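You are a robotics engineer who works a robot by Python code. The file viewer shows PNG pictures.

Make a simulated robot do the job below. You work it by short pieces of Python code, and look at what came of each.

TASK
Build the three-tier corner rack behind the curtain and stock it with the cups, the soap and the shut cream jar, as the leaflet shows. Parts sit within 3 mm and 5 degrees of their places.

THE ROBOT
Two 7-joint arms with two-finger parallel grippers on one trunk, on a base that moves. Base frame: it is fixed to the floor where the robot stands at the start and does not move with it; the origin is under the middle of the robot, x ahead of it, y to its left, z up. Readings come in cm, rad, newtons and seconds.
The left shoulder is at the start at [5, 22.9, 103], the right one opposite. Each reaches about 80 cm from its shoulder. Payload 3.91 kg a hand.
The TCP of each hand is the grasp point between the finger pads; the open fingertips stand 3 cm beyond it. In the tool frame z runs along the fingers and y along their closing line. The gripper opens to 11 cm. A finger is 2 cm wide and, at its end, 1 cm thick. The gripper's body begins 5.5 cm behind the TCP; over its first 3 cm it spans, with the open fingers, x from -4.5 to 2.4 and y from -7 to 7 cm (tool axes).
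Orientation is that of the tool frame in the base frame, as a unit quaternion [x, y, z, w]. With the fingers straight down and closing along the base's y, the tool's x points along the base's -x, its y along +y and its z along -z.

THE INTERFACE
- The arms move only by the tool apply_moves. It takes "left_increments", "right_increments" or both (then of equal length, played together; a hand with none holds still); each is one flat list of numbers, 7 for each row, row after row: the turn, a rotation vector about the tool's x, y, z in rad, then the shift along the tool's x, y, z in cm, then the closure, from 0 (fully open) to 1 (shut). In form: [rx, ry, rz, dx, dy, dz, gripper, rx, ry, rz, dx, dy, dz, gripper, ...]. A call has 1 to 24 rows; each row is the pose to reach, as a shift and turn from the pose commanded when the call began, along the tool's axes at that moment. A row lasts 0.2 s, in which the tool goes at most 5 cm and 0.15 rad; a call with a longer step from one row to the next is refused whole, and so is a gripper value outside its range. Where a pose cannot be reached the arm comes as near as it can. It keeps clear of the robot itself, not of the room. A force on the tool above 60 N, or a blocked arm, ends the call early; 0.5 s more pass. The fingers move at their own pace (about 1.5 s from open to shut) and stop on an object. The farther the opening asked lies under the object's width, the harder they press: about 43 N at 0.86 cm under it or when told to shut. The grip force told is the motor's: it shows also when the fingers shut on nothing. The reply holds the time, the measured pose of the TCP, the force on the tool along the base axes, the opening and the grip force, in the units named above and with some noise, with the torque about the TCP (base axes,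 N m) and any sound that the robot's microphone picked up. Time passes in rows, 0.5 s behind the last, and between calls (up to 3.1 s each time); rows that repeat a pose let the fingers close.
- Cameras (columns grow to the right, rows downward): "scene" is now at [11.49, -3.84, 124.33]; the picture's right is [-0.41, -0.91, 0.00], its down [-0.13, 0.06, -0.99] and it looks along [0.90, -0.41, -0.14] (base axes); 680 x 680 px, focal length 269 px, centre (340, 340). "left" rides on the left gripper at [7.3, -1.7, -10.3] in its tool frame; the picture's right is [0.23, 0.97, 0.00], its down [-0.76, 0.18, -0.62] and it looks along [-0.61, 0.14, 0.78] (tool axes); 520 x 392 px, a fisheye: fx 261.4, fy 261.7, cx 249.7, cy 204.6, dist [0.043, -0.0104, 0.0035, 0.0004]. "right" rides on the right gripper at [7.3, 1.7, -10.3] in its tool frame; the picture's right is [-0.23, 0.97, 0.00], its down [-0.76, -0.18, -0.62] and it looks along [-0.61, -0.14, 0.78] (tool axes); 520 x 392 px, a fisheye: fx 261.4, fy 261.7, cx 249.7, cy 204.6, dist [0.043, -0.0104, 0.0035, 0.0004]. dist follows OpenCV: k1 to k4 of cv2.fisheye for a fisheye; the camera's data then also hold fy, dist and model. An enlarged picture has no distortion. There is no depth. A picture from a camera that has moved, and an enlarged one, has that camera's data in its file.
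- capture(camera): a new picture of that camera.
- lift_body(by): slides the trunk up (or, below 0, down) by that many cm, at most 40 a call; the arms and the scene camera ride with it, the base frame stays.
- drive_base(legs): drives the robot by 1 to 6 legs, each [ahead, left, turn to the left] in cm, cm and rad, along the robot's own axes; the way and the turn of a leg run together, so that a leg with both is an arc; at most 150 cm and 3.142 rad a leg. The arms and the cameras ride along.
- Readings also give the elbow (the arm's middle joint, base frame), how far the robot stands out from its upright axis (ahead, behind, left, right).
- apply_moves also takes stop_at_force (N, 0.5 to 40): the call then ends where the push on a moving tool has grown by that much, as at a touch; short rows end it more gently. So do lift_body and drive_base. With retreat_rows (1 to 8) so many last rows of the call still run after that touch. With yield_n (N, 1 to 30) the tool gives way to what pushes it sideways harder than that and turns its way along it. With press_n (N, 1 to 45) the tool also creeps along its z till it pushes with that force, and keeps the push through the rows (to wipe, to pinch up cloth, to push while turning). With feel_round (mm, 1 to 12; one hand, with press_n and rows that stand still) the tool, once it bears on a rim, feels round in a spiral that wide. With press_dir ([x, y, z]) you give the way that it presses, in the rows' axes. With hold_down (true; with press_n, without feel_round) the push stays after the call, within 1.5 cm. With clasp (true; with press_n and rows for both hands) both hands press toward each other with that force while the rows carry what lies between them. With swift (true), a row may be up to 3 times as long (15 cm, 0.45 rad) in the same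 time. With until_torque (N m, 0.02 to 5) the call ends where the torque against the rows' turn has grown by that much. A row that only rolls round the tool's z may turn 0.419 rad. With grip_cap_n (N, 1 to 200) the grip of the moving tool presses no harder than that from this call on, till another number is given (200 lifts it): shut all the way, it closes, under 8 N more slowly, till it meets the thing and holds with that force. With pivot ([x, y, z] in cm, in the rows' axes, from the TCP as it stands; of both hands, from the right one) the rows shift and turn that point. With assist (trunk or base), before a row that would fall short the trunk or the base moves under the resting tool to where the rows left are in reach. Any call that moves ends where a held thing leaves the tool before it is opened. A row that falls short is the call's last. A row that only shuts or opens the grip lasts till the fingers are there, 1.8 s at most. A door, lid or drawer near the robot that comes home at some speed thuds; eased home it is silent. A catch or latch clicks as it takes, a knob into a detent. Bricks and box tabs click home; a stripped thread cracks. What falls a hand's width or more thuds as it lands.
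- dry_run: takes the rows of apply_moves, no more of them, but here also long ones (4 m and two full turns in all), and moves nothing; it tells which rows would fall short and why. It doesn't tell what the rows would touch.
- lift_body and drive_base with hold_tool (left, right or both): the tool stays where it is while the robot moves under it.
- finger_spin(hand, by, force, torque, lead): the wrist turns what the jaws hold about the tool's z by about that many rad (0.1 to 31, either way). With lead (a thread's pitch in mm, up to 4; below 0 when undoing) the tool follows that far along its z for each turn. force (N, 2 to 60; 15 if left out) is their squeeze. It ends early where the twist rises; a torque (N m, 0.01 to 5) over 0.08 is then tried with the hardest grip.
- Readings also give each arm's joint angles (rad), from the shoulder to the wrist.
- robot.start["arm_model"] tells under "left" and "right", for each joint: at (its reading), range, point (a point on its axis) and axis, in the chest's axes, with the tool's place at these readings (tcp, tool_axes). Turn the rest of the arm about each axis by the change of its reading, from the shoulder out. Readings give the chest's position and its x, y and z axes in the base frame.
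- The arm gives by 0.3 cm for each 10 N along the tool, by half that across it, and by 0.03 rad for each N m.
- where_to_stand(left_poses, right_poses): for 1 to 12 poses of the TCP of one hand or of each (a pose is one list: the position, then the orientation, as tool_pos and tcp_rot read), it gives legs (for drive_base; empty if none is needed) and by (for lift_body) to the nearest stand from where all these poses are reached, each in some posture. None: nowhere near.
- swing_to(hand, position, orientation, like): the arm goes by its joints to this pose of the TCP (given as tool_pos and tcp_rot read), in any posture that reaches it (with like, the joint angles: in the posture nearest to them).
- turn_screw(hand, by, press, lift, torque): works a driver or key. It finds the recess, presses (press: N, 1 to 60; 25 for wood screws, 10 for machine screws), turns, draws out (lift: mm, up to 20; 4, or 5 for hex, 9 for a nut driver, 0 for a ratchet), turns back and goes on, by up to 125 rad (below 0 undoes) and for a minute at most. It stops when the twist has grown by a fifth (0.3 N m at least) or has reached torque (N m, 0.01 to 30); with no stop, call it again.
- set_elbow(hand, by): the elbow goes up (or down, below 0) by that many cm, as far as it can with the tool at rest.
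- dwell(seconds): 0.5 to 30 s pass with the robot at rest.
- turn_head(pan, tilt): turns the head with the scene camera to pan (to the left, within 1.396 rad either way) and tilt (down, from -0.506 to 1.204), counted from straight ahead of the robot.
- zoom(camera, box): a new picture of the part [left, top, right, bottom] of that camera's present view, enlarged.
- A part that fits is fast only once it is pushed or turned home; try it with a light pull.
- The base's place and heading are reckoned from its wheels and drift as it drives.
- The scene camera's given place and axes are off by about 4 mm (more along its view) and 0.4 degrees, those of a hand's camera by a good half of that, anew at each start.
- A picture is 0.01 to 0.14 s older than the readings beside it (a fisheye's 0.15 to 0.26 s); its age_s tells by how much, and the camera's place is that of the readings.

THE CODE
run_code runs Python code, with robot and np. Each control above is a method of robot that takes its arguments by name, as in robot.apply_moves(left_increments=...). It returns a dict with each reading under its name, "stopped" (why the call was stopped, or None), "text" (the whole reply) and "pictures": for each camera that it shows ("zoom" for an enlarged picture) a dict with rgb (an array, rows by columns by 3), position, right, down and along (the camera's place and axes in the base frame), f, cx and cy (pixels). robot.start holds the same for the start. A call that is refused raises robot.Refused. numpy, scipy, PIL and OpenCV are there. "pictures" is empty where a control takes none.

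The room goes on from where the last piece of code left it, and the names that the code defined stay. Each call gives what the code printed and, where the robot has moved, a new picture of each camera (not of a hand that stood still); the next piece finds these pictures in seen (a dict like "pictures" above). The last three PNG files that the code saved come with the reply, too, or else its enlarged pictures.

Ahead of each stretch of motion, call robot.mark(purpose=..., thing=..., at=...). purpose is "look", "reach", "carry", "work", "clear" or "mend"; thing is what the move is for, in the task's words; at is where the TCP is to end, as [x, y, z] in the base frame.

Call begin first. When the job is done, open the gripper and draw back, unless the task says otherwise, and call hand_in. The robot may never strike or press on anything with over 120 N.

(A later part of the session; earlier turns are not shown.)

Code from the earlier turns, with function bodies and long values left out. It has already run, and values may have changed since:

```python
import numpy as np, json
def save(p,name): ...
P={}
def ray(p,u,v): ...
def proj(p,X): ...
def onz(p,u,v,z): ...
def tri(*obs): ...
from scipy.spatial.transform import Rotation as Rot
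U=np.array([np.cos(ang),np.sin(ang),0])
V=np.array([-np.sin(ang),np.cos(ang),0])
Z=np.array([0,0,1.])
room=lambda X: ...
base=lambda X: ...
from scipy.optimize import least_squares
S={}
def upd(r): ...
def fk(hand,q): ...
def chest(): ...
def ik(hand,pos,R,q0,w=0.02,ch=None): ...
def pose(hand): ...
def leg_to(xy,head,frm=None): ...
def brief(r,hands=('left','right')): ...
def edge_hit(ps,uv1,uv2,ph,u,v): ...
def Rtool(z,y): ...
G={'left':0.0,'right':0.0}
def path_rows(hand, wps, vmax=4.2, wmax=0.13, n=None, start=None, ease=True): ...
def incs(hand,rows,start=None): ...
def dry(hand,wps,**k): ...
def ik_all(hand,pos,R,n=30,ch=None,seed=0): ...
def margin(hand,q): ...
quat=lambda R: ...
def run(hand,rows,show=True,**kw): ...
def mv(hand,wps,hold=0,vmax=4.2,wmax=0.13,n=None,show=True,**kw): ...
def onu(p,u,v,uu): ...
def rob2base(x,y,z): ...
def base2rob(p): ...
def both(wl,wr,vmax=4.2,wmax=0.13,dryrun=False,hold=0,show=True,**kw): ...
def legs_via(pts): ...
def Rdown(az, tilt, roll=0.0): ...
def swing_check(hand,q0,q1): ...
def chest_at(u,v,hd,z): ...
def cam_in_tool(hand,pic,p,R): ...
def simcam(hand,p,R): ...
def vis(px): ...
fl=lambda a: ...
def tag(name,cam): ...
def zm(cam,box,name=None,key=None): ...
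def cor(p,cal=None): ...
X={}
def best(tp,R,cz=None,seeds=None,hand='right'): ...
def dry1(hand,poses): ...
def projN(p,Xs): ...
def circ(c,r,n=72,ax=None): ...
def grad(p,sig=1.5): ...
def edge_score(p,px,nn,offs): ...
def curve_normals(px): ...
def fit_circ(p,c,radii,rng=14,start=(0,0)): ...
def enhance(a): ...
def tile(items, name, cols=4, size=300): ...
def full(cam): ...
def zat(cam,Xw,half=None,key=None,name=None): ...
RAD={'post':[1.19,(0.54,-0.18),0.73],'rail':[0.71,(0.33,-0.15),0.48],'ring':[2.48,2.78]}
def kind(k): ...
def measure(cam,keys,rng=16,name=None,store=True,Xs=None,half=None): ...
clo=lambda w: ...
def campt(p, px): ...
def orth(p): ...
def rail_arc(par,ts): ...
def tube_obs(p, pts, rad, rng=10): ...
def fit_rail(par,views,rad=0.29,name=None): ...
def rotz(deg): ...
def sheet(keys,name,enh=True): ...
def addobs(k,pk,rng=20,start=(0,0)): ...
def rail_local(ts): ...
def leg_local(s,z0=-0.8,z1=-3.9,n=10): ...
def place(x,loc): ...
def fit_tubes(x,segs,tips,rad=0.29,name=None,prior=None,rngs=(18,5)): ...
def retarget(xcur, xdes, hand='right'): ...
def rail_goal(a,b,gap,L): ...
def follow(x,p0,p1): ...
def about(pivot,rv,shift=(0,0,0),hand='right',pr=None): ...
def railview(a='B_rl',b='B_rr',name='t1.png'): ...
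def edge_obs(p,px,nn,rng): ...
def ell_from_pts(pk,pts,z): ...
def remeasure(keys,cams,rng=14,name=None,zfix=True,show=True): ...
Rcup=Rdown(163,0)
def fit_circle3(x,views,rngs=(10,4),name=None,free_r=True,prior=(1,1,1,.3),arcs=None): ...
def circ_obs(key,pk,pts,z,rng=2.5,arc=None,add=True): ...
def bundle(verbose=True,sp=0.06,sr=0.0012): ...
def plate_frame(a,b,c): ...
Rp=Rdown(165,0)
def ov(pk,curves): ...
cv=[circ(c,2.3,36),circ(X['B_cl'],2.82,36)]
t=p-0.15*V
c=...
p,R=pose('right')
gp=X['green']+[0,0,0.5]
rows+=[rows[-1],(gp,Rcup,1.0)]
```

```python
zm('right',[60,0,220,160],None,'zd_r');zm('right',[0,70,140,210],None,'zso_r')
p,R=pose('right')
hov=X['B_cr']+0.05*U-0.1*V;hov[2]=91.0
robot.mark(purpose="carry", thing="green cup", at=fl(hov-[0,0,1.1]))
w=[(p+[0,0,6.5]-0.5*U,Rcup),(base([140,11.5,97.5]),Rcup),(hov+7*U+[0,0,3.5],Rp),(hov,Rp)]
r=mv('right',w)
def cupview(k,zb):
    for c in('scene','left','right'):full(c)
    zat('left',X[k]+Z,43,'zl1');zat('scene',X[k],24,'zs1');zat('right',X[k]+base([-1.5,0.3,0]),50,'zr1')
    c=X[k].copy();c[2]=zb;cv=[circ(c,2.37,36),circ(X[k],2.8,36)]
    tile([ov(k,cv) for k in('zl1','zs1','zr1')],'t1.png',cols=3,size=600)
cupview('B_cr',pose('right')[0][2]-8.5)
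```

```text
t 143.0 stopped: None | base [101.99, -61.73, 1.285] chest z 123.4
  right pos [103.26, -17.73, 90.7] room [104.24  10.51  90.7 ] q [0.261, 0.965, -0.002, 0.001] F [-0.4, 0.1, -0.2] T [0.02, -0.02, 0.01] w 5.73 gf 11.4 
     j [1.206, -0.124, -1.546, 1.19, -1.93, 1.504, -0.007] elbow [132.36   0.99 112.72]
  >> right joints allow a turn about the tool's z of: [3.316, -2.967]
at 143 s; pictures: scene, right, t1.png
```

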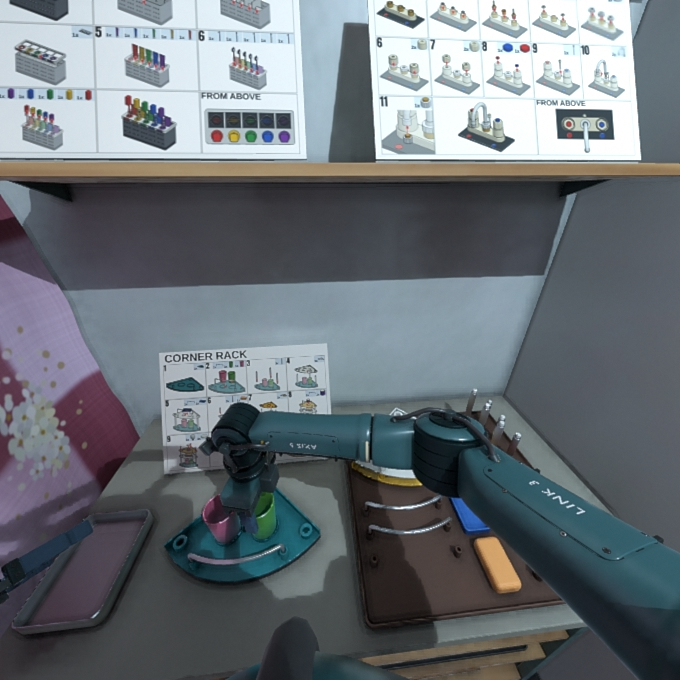

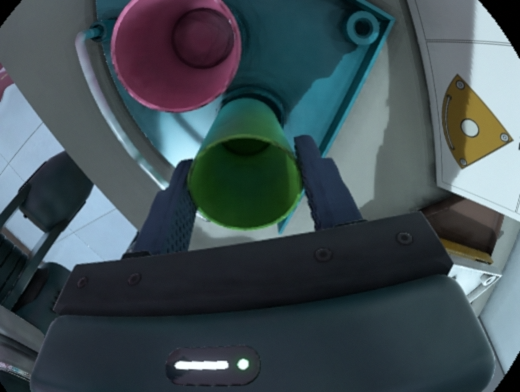

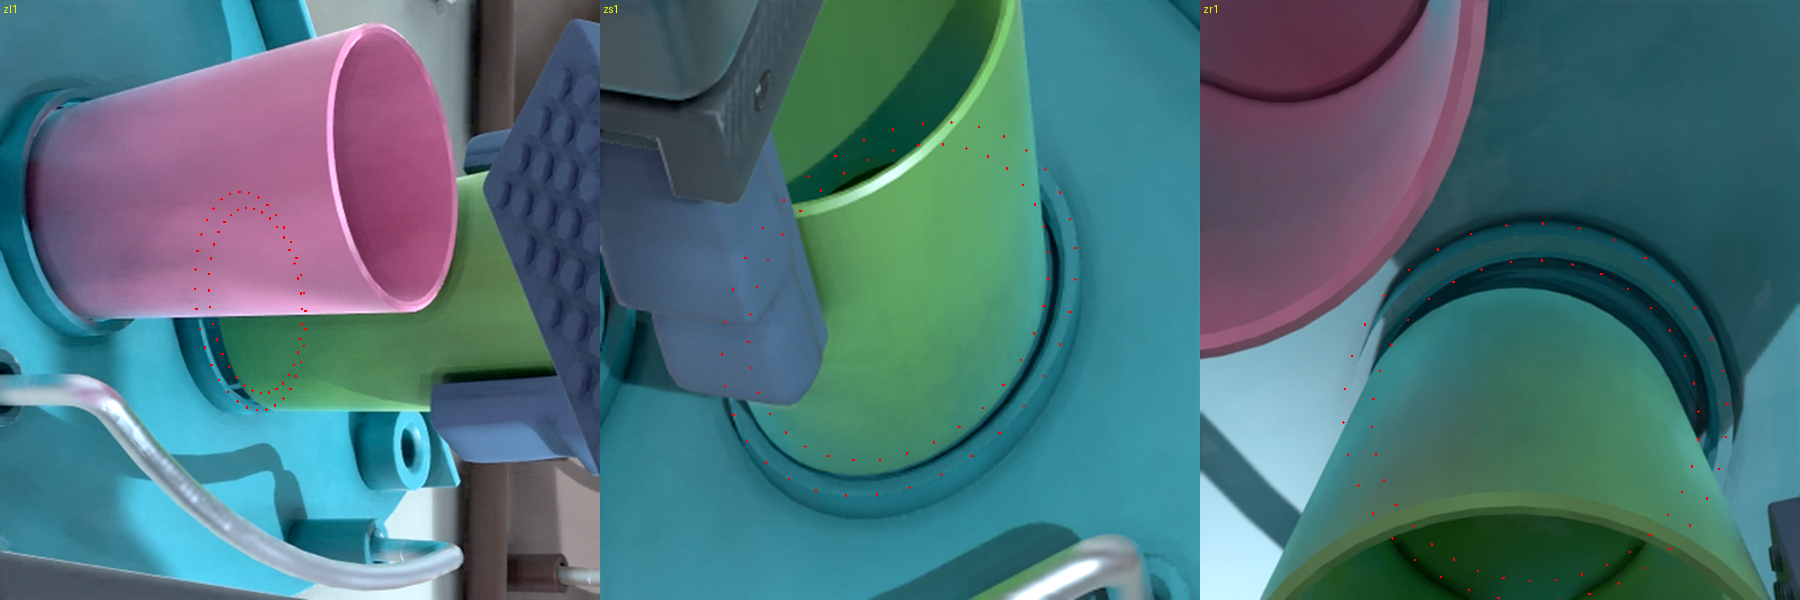

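```python
def fit_pts_circle(x,obs,prior=(1,1,.3,.05),r0=None):
    xi=np.array(x,float)
    def res(x):
        r=[]
        for pk,pts in obs:
            for u,v in pts: r.append((np.linalg.norm(room(onz(cor(P[pk]),u,v,x[2]))[:2]-x[:2])-x[3])/0.03)
        return np.r_[r,(x-xi)/prior]
    s=least_squares(res,xi,loss='soft_l1');return s.x,np.round(s.fun*0.03,2)
def T(pts,off,size,n): return [((u-off)*n/size-0.5+0.5*n/size,v*n/size) for u,v in pts]
foot=[('zs1',T([(752,420),(790,461),(850,477),(920,464),(985,415),(1030,340)],600,600,680)),('zr1',T([(1385,352),(1440,306),(1520,288),(1600,303),(1660,350)],1200,600,520)),('zl1',T([(221,320),(230,365),(250,398)],0,600,520))]
print(fit_pts_circle([104.2,10.5,82.2,2.37],foot))
ring=[('zs1',T([(728,410),(765,470),(846,497),(935,478),(1010,415),(1062,320),(1075,245)],600,600,680)),('zr1',T([(1385,318),(1440,260),(1540,232),(1640,262),(1712,340),(1731,410)],1200,600,520)),('zl1',T([(197,320),(207,370),(235,405)],0,600,520))]
print(fit_pts_circle([104.1,10.8,82.07,2.78],ring,prior=(1,1,.1,.1)),room(X['B_cr']))
```

```text
(array([104.12,  10.37,  82.51,   2.37]), array([ 0.05,  0.03, -0.01,  0.01, -0.02, -0.04, -0.13, -0.12, -0.08,
        0.06,  0.17, -0.06,  0.04,  0.05, -0.  , -0.  ,  0.03, -0.  ]))
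(array([104.14,  10.73,  82.02,   2.77]), array([ 0.07,  0.08,  0.  , -0.02, -0.11, -0.1 ,  0.02, -0.16, -0.1 ,
       -0.06, -0.02,  0.06,  0.12, -0.01,  0.2 ,  0.1 ,  0.  , -0.  ,
       -0.02, -0.  ])) [104.11  10.77  82.07]
at 143 s; pictures: none, as the robot has not moved
```

```python
p,R=pose('right')
t=p+0.31*V-0.04*U
rows=[(t,R,1.0),(t,R,1.0)]+[(t-[0,0,d],R,1.0) for d in (0.25,0.5,0.7,0.9,1.1,1.25)]
r=run('right',rows,stop_at_force=5)
cupview('B_cr',82.07)
```

```text
t 145.2 stopped: stopped in row 8 (right hand): the force on the tool changed by as much as was asked; the commanded pose now lies on the row's line, as far along as the tool got | base [101.99, -61.73, 1.285] chest z 123.4
  right pos [103.23, -17.37, 89.81] room [104.12  10.85  89.81] q [0.262, 0.965, -0.001, 0.001] F [-0.3, -0.2, 0.7] T [0.05, 0.0, 0.02] w 5.73 gf 11.7 
     j [1.196, -0.133, -1.555, 1.161, -1.937, 1.485, -0.023] elbow [132.02   0.97 112.17]
  >> right joints allow a turn about the tool's z of: [3.316, -2.967]
  >> stopped in row 8 (right hand): the force on the tool changed by as much as was asked; the commanded pose now lies on the row's line, as far along as the tool got
at 145 s; pictures: scene, right, t1.png
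```

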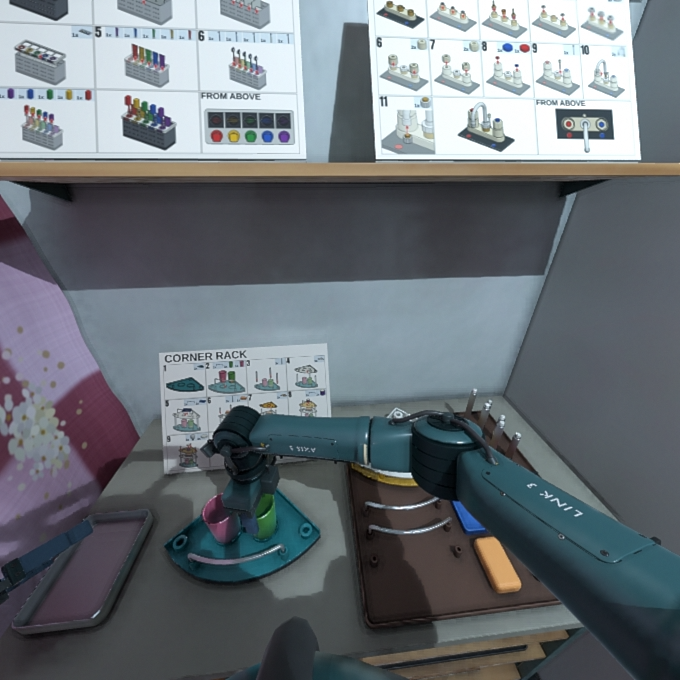

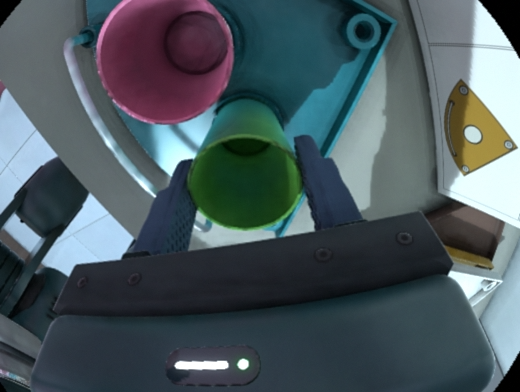

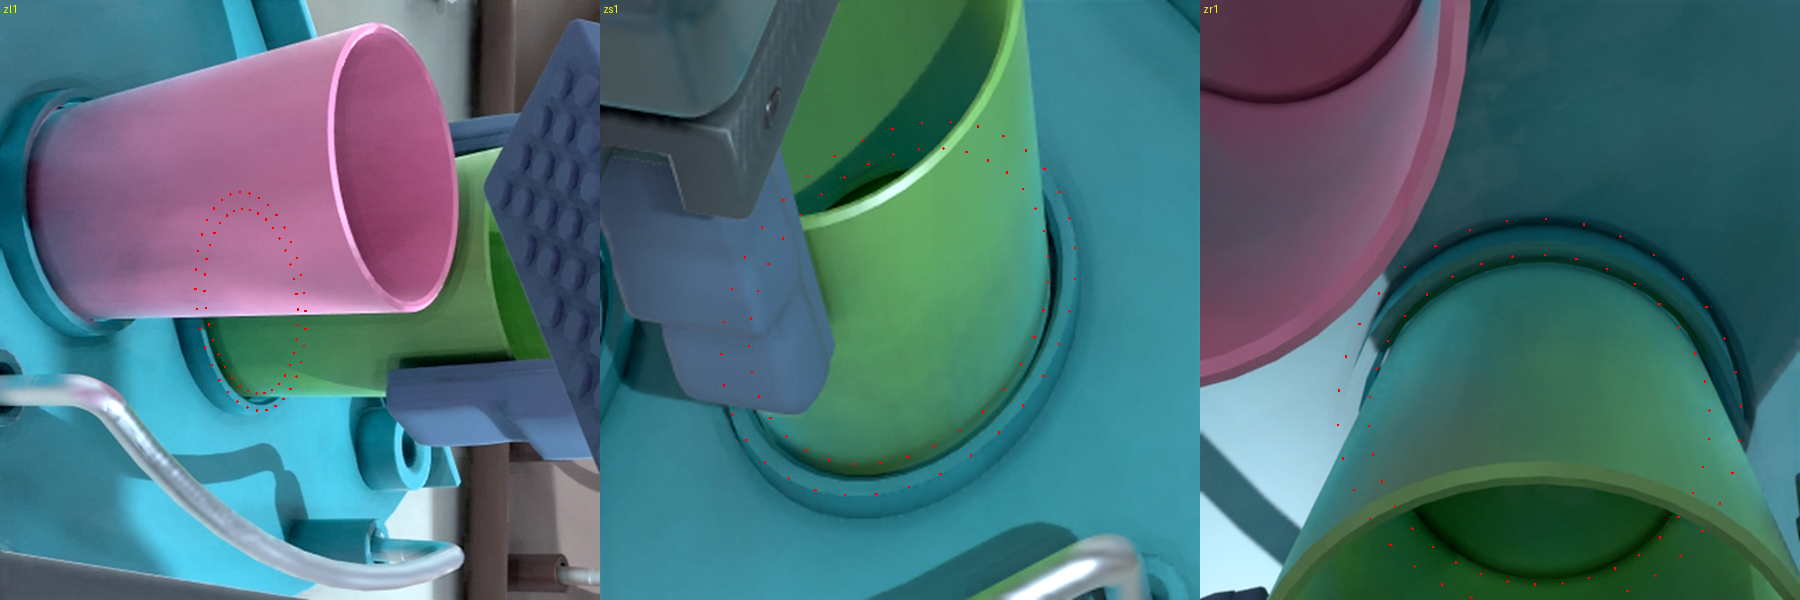

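```python
def zline(pk,u,v,xy):
    o,d=ray(cor(P[pk]),u,v);t=((np.array(xy[:2])-o[:2])@d[:2])/(d[:2]@d[:2]);q=o+t*d;return round(q[2],2),round(float(np.linalg.norm(q[:2]-xy[:2])),2)
for k,pts in {'L3':[(145,128),(76,362),(72,378)],'L2':[(237,244),(158,483),(154,499)],'S1':[(469,467),(407,611),(401,628)]}.items(): print(k,[zline('zp_s2',*q,X[k]) for q in pts])
print('r', np.linalg.norm(onz(cor(P['zp_s2']),212,244,93)-onz(cor(P['zp_s2']),263,244,93))/2)
p,R=pose('right')
robot.mark(purpose="clear", thing="green cup", at=fl(p+[0,0,6]))
rows=[(p+[0,0,0.03],R,clo(7.6))];G['right']=clo(7.6)
rows+=path_rows('right',[(p+[0,0,5.5],R,clo(7.6))],vmax=3,ease=False)
Rpost=Rdown(80,28)
gp=X['L1'].copy();gp[2]=90.3
pre=gp-7*Rpost[:,2]
rows+=path_rows('right',[(base([122,9,101]),Rdown(135,8),clo(6)),(pre+[0,0,2]-6*U,Rpost,clo(4.2)),(pre,Rpost,clo(4.2))],start=rows[-1][:2])
print(len(rows),robot.dry_run(right_increments=incs('right',rows[:24]))['text'])
robot.mark(purpose="reach", thing="long post", at=fl(gp))
r=run('right',rows)
```

```text
L3 [(np.float64(92.96), 0.01), (np.float64(81.28), 0.04), (np.float64(80.43), 0.06)]
L2 [(np.float64(92.87), 0.01), (np.float64(81.33), 0.06), (np.float64(80.52), 0.1)]
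S1 [(np.float64(88.49), 0.08), (np.float64(81.54), 0.13), (np.float64(80.7), 0.17)]
r 0.8594736715097101
19 every row is in reach
t 149.7 stopped: None | base [101.99, -61.73, 1.285] chest z 123.4
  right pos [157.58, -25.27, 96.44] room [158.6   17.76  96.44] q [0.821, 0.517, 0.206, -0.128] F [-0.2, 0.1, -0.1] T [-0.04, 0.01, 0.02] w 4.28 gf 0.1 
     j [0.97, 1.278, -1.166, 1.735, -2.075, 1.037, 0.703] elbow [167.08 -18.93 118.14]
  >> right joints allow a turn about the tool's z of: [2.269, -3.665]
at 150 s; pictures: scene, right
```

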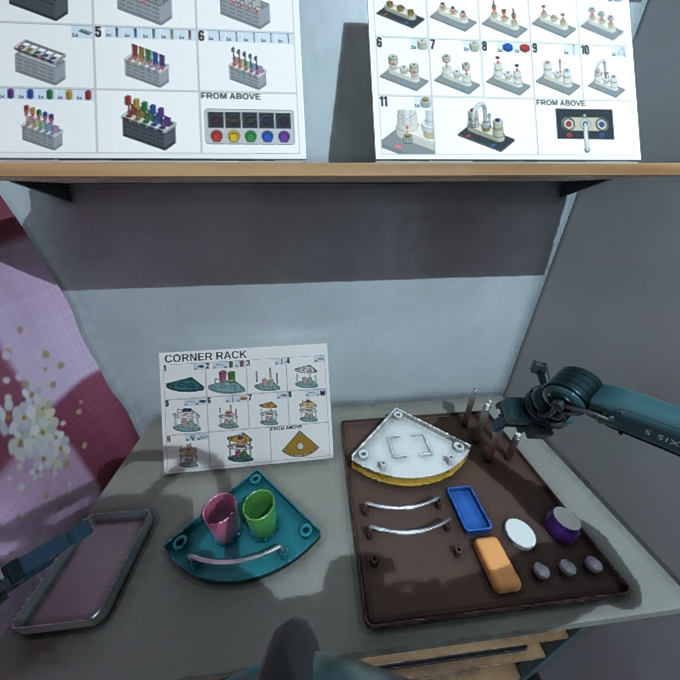

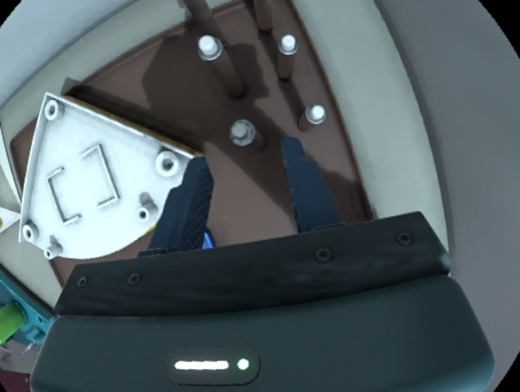

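```python
RAD['top']=[0.85,(0.5,0.8)]
def post_check(keys,zs,cam='right',name='t1.png'):
    full(cam);items=[];out={}
    for k,zz in zip(keys,zs):
        c=X[k].copy();c[2]=zz;z=zat(cam,c);px,o,s,cv=fit_circ(z,c,[0.85],rng=20);q=onz(cor(z),*px,zz);out[k]=q
        print(k,room(c),'->',room(q),round(s,2));items.append((z,px,0.9*np.ptp(cv[0],axis=0).max(),[cv[0][::2]],k))
    tile(items,name,cols=4,size=260);return out
o=post_check(['L1','L2','S1','S2'],[92.95,92.95,88.5,88.5])
```

```text
L1 [159.02  20.94  92.95] -> [159.15  20.91  92.95] 0.61
L2 [159.2   26.93  92.95] -> [159.28  26.87  92.95] 0.85
S1 [164.43  20.72  88.5 ] -> [164.59  20.81  88.5 ] 0.69
S2 [164.61  26.75  88.5 ] -> [164.72  26.75  88.5 ] 0.91
at 150 s; pictures: t1.png
```

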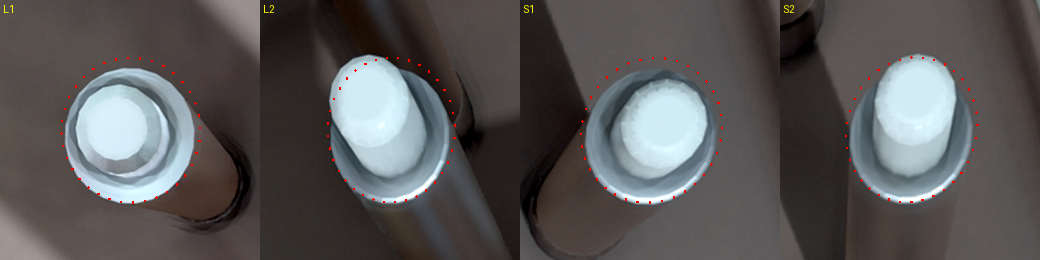

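```python
gp=base([159.09,20.88,90.3])
rows=path_rows('right',[(gp,Rpost,clo(3.4))],vmax=2.6);rows+=[rows[-1],(gp,Rpost,1.0)]
r=run('right',rows,grip_cap_n=200)
zm('right',[190,70,310,190],'z1.png','zg1')
```

```text
t 152.0 stopped: None | base [101.99, -61.73, 1.285] chest z 123.4
  right pos [158.72, -22.41, 90.37] room [158.94  20.82  90.37] q [0.82, 0.519, 0.204, -0.128] F [0.3, -1.4, 0.3] T [0.0, -0.03, 0.0] w 1.44 gf 43.3 
     j [0.948, 1.136, -1.241, 1.511, -2.112, 0.908, 0.654] elbow [165.26 -15.65 115.19]
  >> right joints allow a turn about the tool's z of: [2.443, -3.665]
at 152 s; pictures: scene, right, z1.png
```

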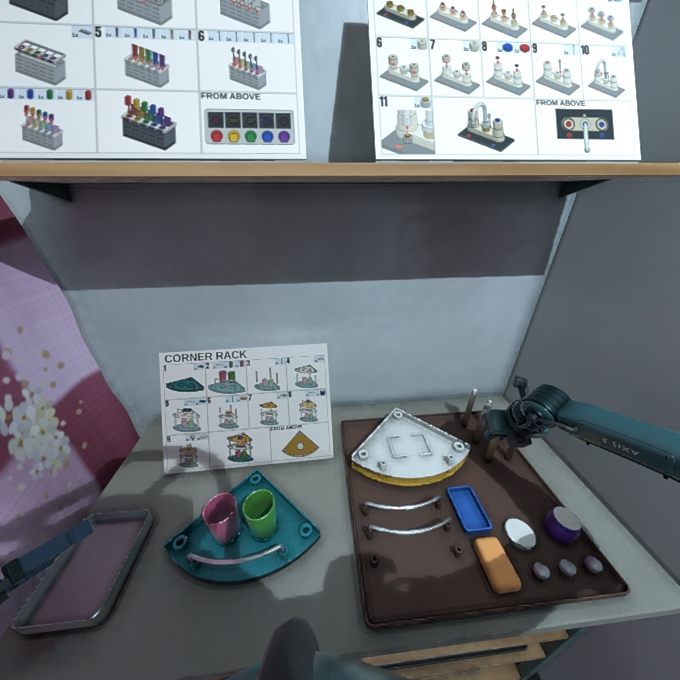

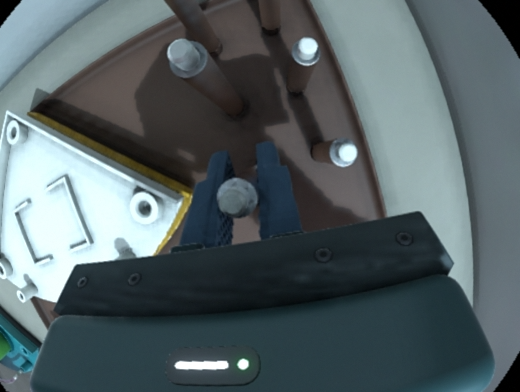

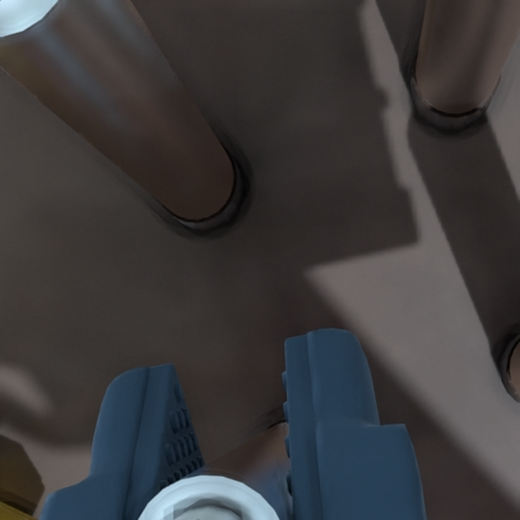

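```python
def post_carry(k,az,ztcp,zc,via=None):
    p,R=pose('right');az0=np.degrees(np.arctan2(R[:,0]@V,R[:,0]@U));Rt=rotz(az-az0)@R
    hov=X[k].copy();hov[2]=ztcp
    robot.mark(purpose="carry", thing="post", at=fl(hov-[0,0,1.9]))
    rows=[(p+[0,0,0.7],R,1.0),(p+[0,0,2.4],R,1.0)]
    a=p-2*U;a[2]=zc-0.5;b=hov+7*U;b[2]=max(zc-0.5,ztcp+2)
    w=[(a,R)]+[(base(v),rotz((az-az0)/2)@R) for v in (via or [])]+[(b,Rt),(hov,Rt)]
    rows+=path_rows('right',w,start=rows[-1][:2])
    idx=np.linspace(0,len(rows)-1,min(24,len(rows))).astype(int)
    t=robot.dry_run(right_increments=incs('right',[rows[i] for i in idx]))['text'];print(len(rows),t)
    if 'every row' in t: return run('right',rows)
def postview(k,name='t1.png',dz=1.5):
    for c in('scene','left','right'):full(c)
    zat('left',X[k]+Z*dz,22,'zl1');zat('scene',X[k]+Z*dz,16,'zs1');zat('left',X[k]+Z*5,50,'zl2');zat('scene',X[k]+Z*4,35,'zs2');zat('right',X[k],30,'zr1')
    cv=[X[k]+np.outer(np.arange(0,12,.5),Z),circ(X[k],1.19,24)]
    tile([ov(k,cv) for k in('zl1','zs1','zr1','zl2','zs2')],name,cols=3,size=500)
r=post_carry('B_rear',125,93.6,99)
postview('B_rear')
```

```text
19 every row is in reach
t 156.4 stopped: None | base [101.99, -61.73, 1.285] chest z 123.35
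  right pos [102.69, -6.79, 93.77] room [100.77  20.9   93.77] q [0.561, 0.792, 0.139, -0.198] F [0.0, 0.4, -1.2] T [0.02, -0.01, 0.03] w 1.44 gf 42.8 
     j [1.171, -0.11, -1.421, 1.121, -2.293, 1.159, 0.637] elbow [133.2    0.68 111.68]
  >> right joints allow a turn about the tool's z of: [2.618, -3.84]
at 156 s; pictures: scene, right, t1.png
```

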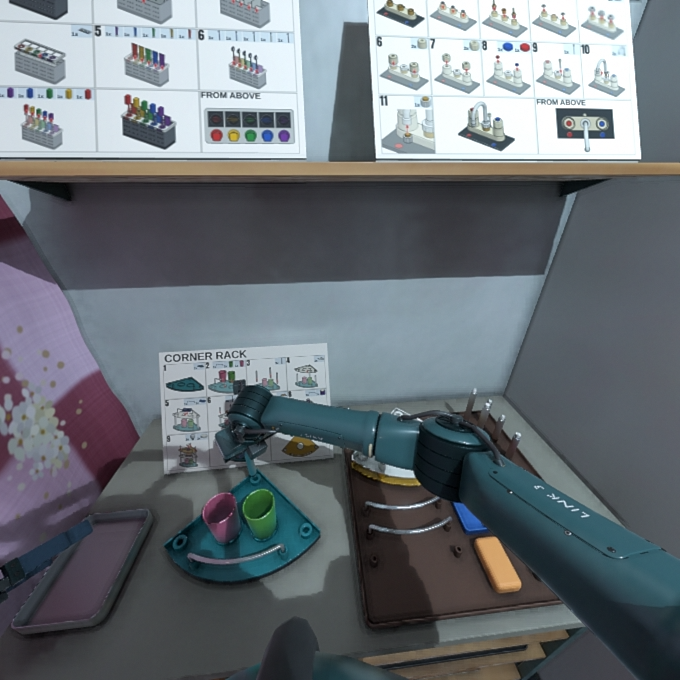

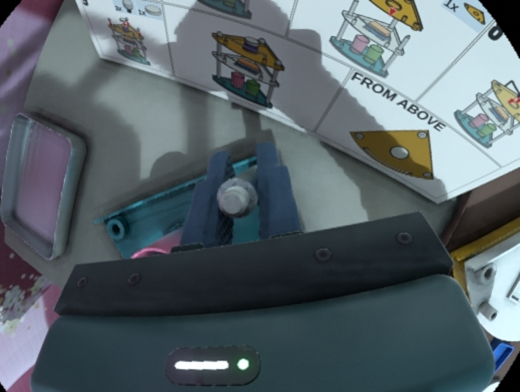

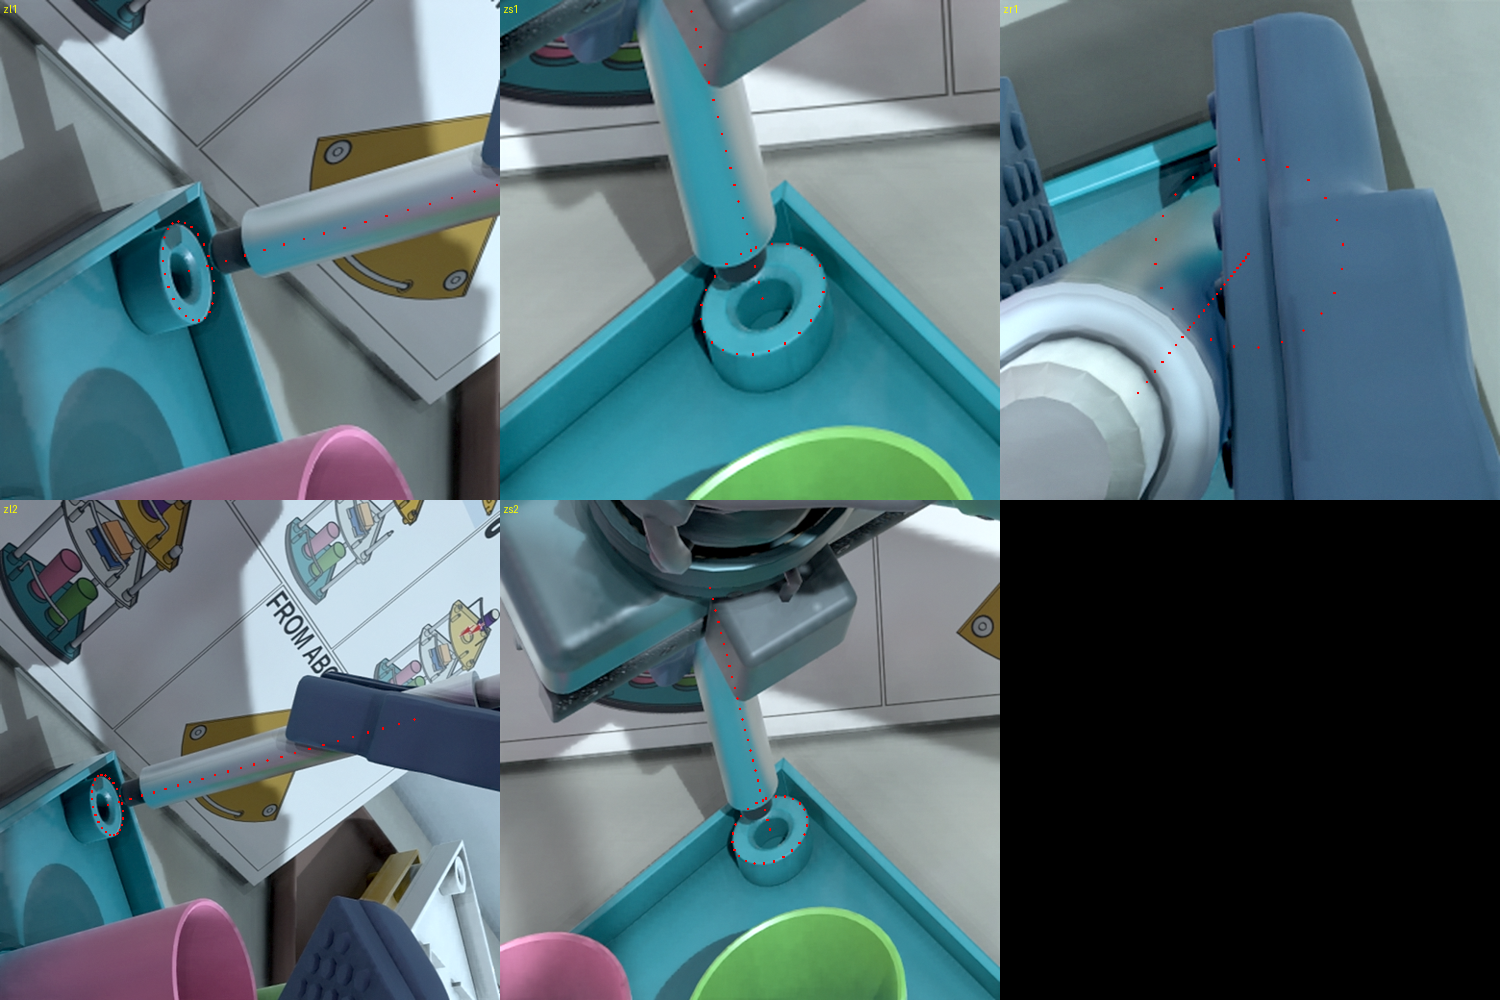

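```python
def shifted(pk,k,rng=12):
    # camera whose picture centre is shifted so that the known socket k falls where it is seen
    z=P[pk];c,o,s,cv=fit_circ(z,X[k],RAD[kind(k)],rng=rng);q=dict(z);q['cx']=z['cx']+o[0];q['cy']=z['cy']+o[1];P[pk+'s']=q;return o,s
def fit_post(k,ztip,L,views,name='t2.png',top=True,x0=None,rngs=(22,6,3)):
    # x: tip u,v ; lean du/dz, dv/dz ; views: (key,z0,z1) heights over the tip
    x=np.array(x0 if x0 is not None else [*room(X[k])[:2],0,0.]);ax=lambda x,h:np.array([base([x[0]+x[2]*t,x[1]+x[3]*t,ztip+t]) for t in np.atleast_1d(h)])
    tp=None;items=[]
    if top:
        p,R=pose('right');c=p.copy();c[2]=ztip+L;z=zat('right',c,50);px,o,s,cv=fit_circ(z,c,[0.79],rng=60);tp=room(onz(cor(z),*px,c[2]));items.append((z,px,0.9*np.ptp(cv[0],axis=0).max(),[cv[0][::2]],'top'))
    for rng in rngs:
        ob=[(pk,np.linspace(a,b,12),tube_obs(P[pk],ax(x,np.linspace(a,b,12)),0.8,rng)) for pk,a,b in views]
        def res(x):
            r=[]
            for pk,h,o in ob:
                pc=cor(P[pk]);px=projN(pc,ax(x,h));sc=np.linalg.norm(X[k]-pc['position'])/pc['f']/0.02
                r+=[(px[i]-q)@n*sc/1.7 for i,q,n in o]
            if tp is not None: r+=list((x[:2]+x[2:]*L-tp[:2])/0.08)
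            return np.r_[r,x[2:]/0.03]
        s=least_squares(res,x,loss='soft_l1');x=s.x
    for pk,h,o in ob:
        pc=cor(P[pk]);a=ax(x,h);w=np.cross(Z,a[0]-pc['position']);w/=np.linalg.norm(w)
        items.append(ov(pk,[a+0.8*w,a-0.8*w,circ(ax(x,1.05)[0],0.8,24),circ(ax(x,0)[0],0.4,16),circ(X[k],1.19,24)]))
    tile(items,name,cols=4,size=380)
    print('tip',x[:2],'socket',room(X[k])[:2],'off',x[:2]-room(X[k])[:2],'lean deg',np.degrees(x[2:]),'top',tp,'cost',round(s.cost,1));return x
print(shifted('zl1','B_rear'),shifted('zs1','B_rear'),shifted('zl2','B_rear'))
zt_=pose('right')[0][2]-10.05
xp=fit_post('B_rear',zt_,12.65,[('zl1s',1.6,6),('zs1s',1.8,5)])
```

```text
(array([-2.2,  3. ]), np.float64(1.1313533002949285)) (array([2., 1.]), np.float64(0.7209381555313527)) (array([-1.4,  1.8]), np.float64(1.2435571334436584))
tip [100.46  21.13] socket [100.76  21.05] off [-0.3   0.08] lean deg [0.34 0.05] top [100.63  21.16  96.37] cost 0.9
at 156 s; pictures: t2.png
```

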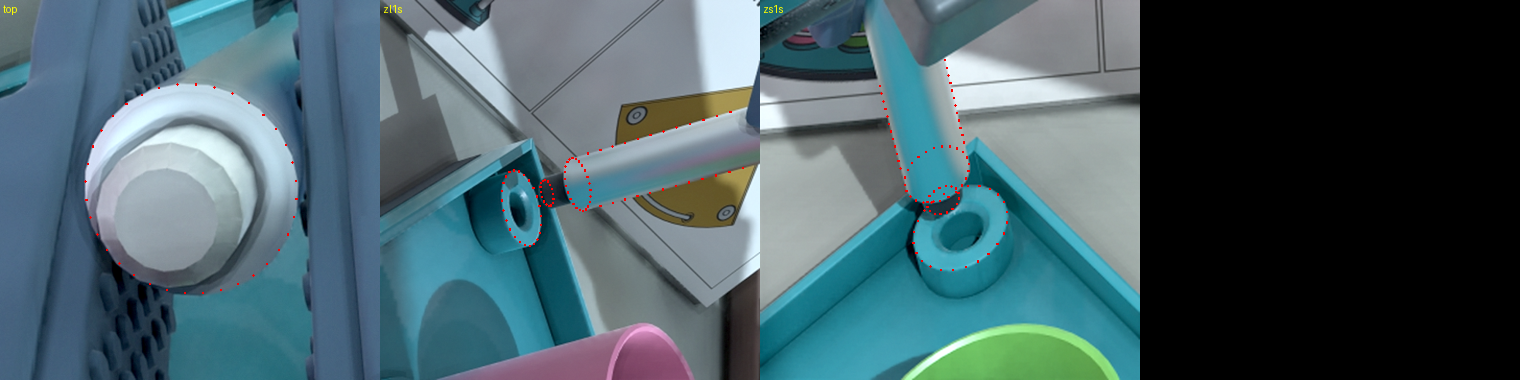

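```python
def post_insert(k,x,ztip,force=16,extra=0.7,pin=1.05):
    p,R=pose('right');tip=base([x[0],x[1],ztip]);axn=base([x[2],x[3],1.]);axn/=np.linalg.norm(axn)
    tgt=X[k]+[0,0,0.35];p1,R1=about(tip,np.cross(axn,Z),tgt-tip)
    rows=[((p+p1)/2+[0,0,0.1],R1,1.0),(p1,R1,1.0),(p1,R1,1.0)]+[(p1-[0,0,d],R1,1.0) for d in np.arange(0.3,0.35+pin+extra,0.3)]
    robot.mark(purpose="work", thing="post", at=fl(p1-[0,0,0.35+pin]))
    print('seat at TCP z',round(p1[2]-0.35-pin,2),'xy',room(p1)[:2]);return run('right',rows,stop_at_force=force)
r=post_insert('B_rear',xp,zt_)
postview('B_rear',dz=0.8)
```

```text
seat at TCP z 91.67 xy [101.01  20.81]
t 158.5 stopped: None | base [101.99, -61.73, 1.283] chest z 123.35
  right pos [102.96, -6.75, 91.79] room [101.02  21.01  91.79] q [0.561, 0.792, 0.139, -0.197] F [1.2, -1.7, 7.2] T [-0.09, 0.02, -0.01] w 1.44 gf 42.9 
     j [1.141, -0.113, -1.442, 1.089, -2.311, 1.121, 0.632] elbow [132.89  -0.03 110.62]
  >> right joints allow a turn about the tool's z of: [2.618, -3.84]
  >> heard: snap
at 159 s; pictures: scene, right, t1.png
```

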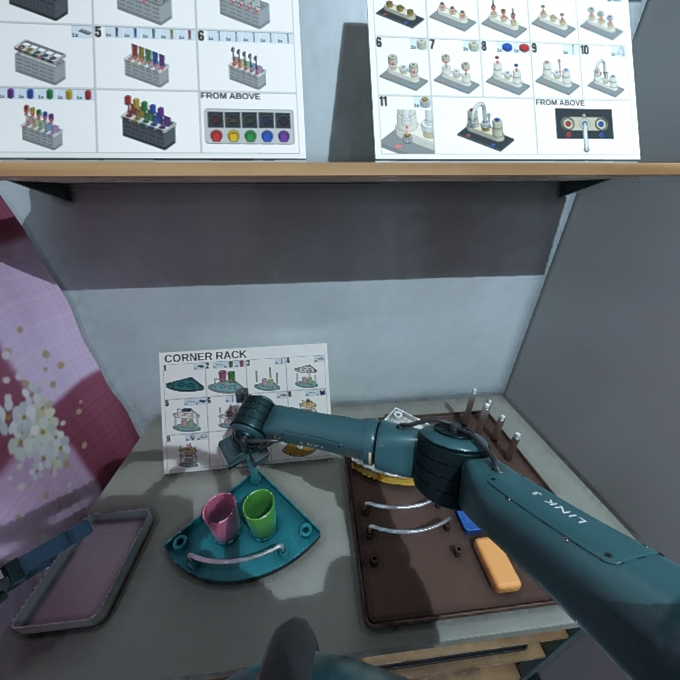

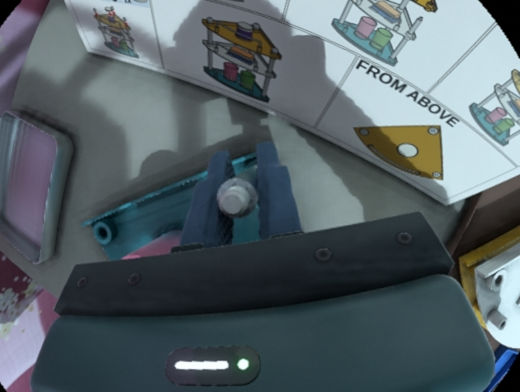

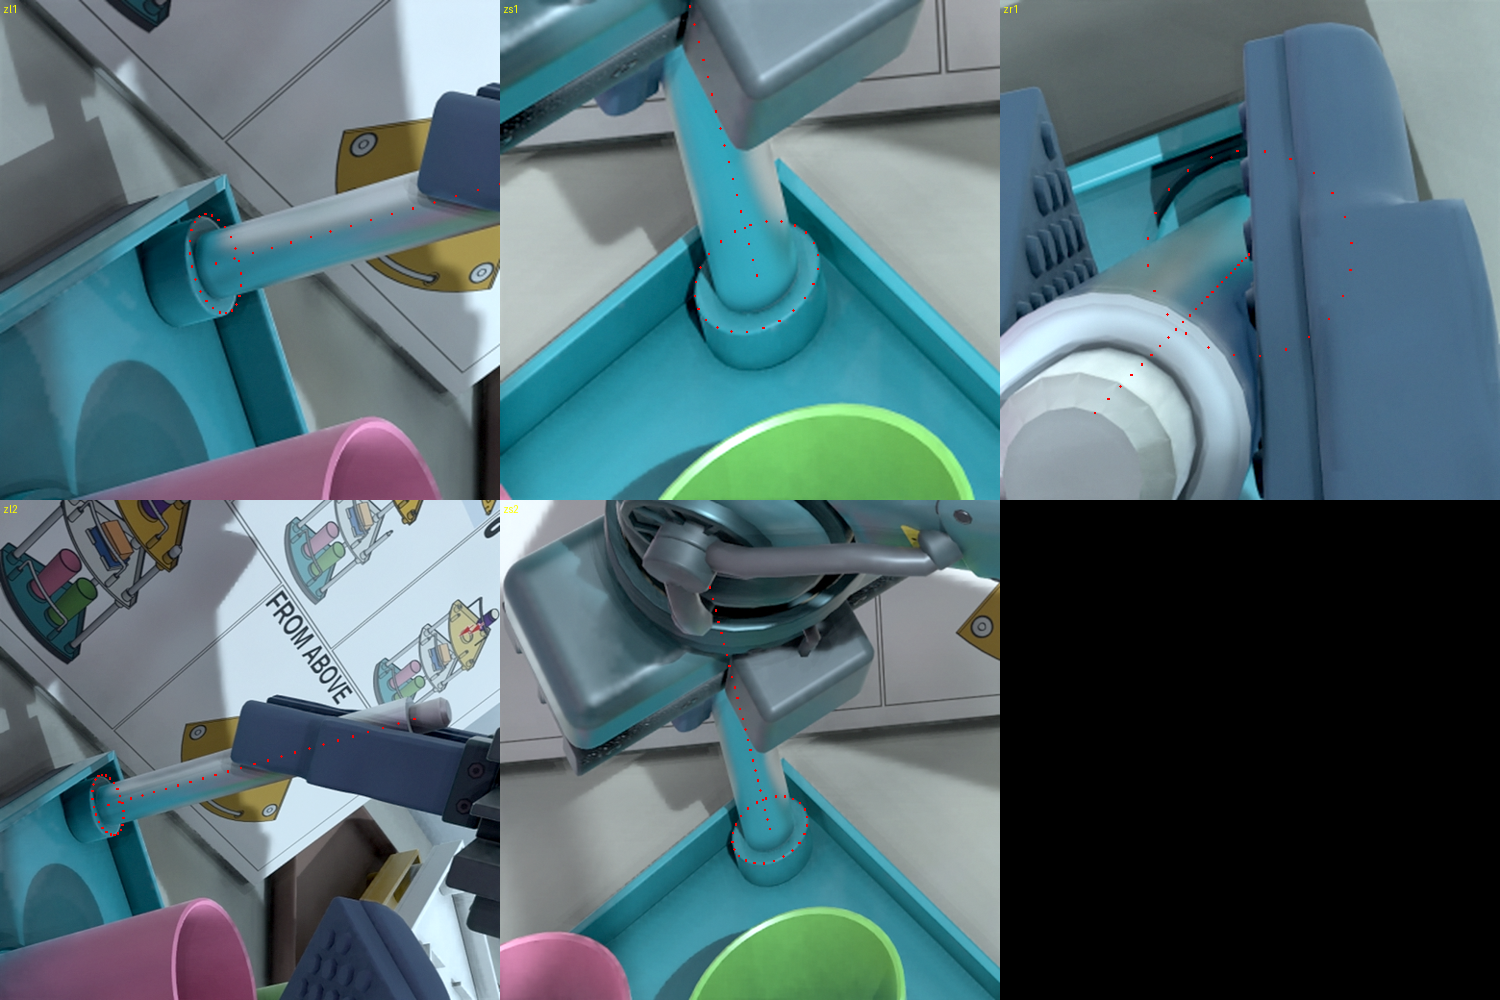

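```python
def pull(dmax=1.0,extra=3.5,rest=-1.0,step=0.15):
    p,R=pose('right');f0=S['right_force'][2]-rest
    rows=[(p+[0,0,d],R,1.0) for d in np.arange(step,dmax+1e-6,step)];rows+=[rows[-1]]*2
    r=run('right',rows,show=False,stop_at_force=float(np.clip(f0+extra,2,40)))
    print('pull: dz',round(S['right_tool_pos'][2]-p[2],2),'F',S['right_force'],r['stopped'],[l for l in r['text'].split('\n') if 'heard' in l]);return r
r=pull()
postview('B_rear',dz=0.8)
```

```text
pull: dz 0.2 F [-1.2, -1.0, -9.0] None []
at 160 s; pictures: scene, t1.png
```

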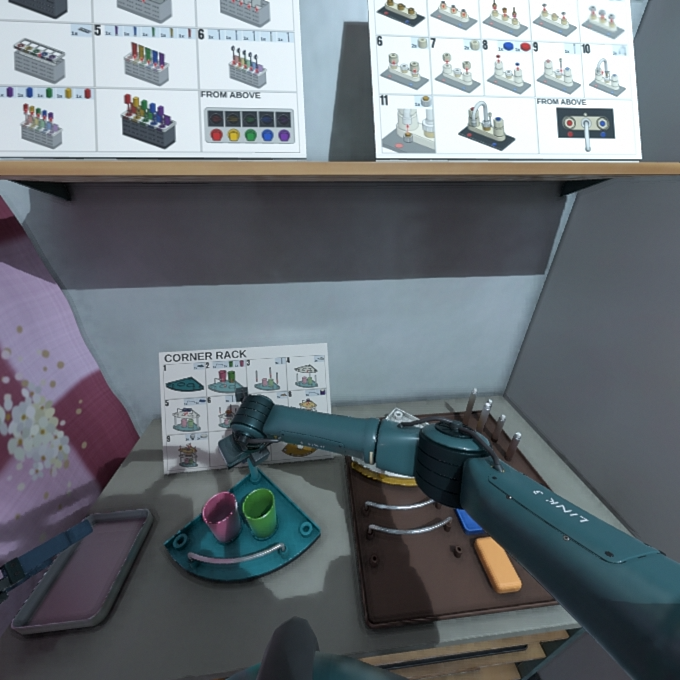

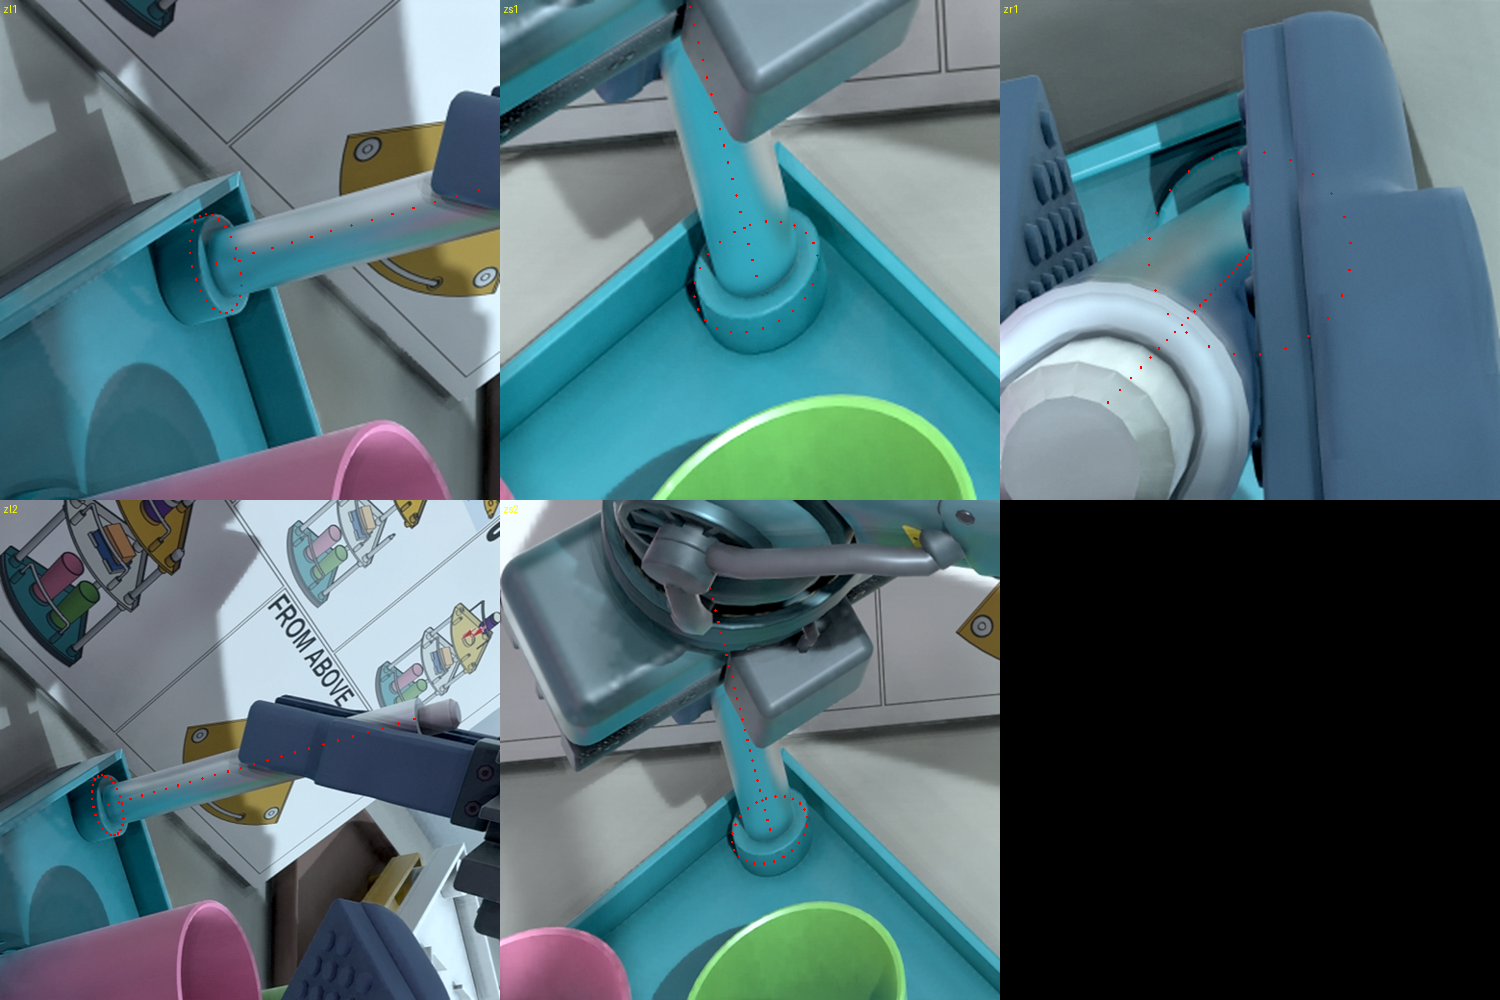

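```python
def post_next(src,zg,az=80,tilt=28,drop=0.0,zc=101,wopen=4.2,back=6,via=None):
    p,R=pose('right')
    robot.mark(purpose="clear", thing="post", at=fl(p-back*R[:,2]))
    p1=p-[0,0,drop]
    rows=([(p-[0,0,drop/2],R,1.0),(p1,R,1.0)] if drop else [])+[(p1,R,clo(wopen))];G['right']=clo(wopen)
    b=p1-back*R[:,2]+[0,0,1.0]
    rows+=path_rows('right',[(b,R,clo(wopen))],vmax=3.3,ease=False,start=(p1,R))
    Rp_=Rdown(az,tilt);gp=src.copy();gp[2]=zg;pre=gp-6.5*Rp_[:,2]
    mid=base([128,room(pre)[1]*0.5+room(b)[1]*0.5-2,max(zc,b[2]+1)])
    w=[(base(v),None) for v in (via or [])]+[(mid,Rot.from_matrix(R).__mul__(Rot.from_rotvec(0.5*Rot.from_matrix(R.T@Rp_).as_rotvec())).as_matrix()),(pre+[0,0,2.5]-5*U,Rp_),(pre,Rp_)]
    rows+=path_rows('right',w,start=rows[-1][:2])
    idx=np.linspace(0,len(rows)-1,min(24,len(rows))).astype(int)
    t=robot.dry_run(right_increments=incs('right',[rows[i] for i in idx]))['text'];print(len(rows),t)
    if 'every row' in t:
        robot.mark(purpose="reach", thing="post", at=fl(gp));run('right',rows)
    return gp,Rp_
gp,Rpost=post_next(X['L2'],90.3,drop=0.55)
o=post_check(['L2','L3'],[92.95,92.95])
_=remeasure(['B_left','B_right'],{'scene':None,'left':None},name='t2.png')
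```

```text
22 every row is in reach
t 165.6 stopped: None | base [101.99, -61.73, 1.285] chest z 123.44
  right pos [159.36, -19.17, 96.39] room [158.69  24.11  96.39] q [0.821, 0.52, 0.199, -0.124] F [-0.4, -0.1, -0.7] T [0.01, 0.03, 0.04] w 4.15 gf 0.0 
     j [1.044, 1.072, -1.138, 1.442, -2.049, 1.086, 0.546] elbow [164.58 -13.47 115.77]
  >> right joints allow a turn about the tool's z of: [2.967, -3.665]
L2 [159.2   26.93  92.95] -> [159.2   26.95  92.95] 0.55
L3 [159.32  32.9   92.95] -> [159.25  32.95  92.95] 0.72
B_left [88.41  9.32 82.68] -> scene [88.45  9.51] | left [88.53  9.31] | tri [88.5   9.38 82.75] [0.09, 0.09]
B_right [112.49   8.7   82.65] -> scene [112.54   8.93] | left [112.54   8.78] | tri [112.54   8.84  82.68] [0.07, 0.07]
at 166 s; pictures: scene, right, t1.png, t2.png
```

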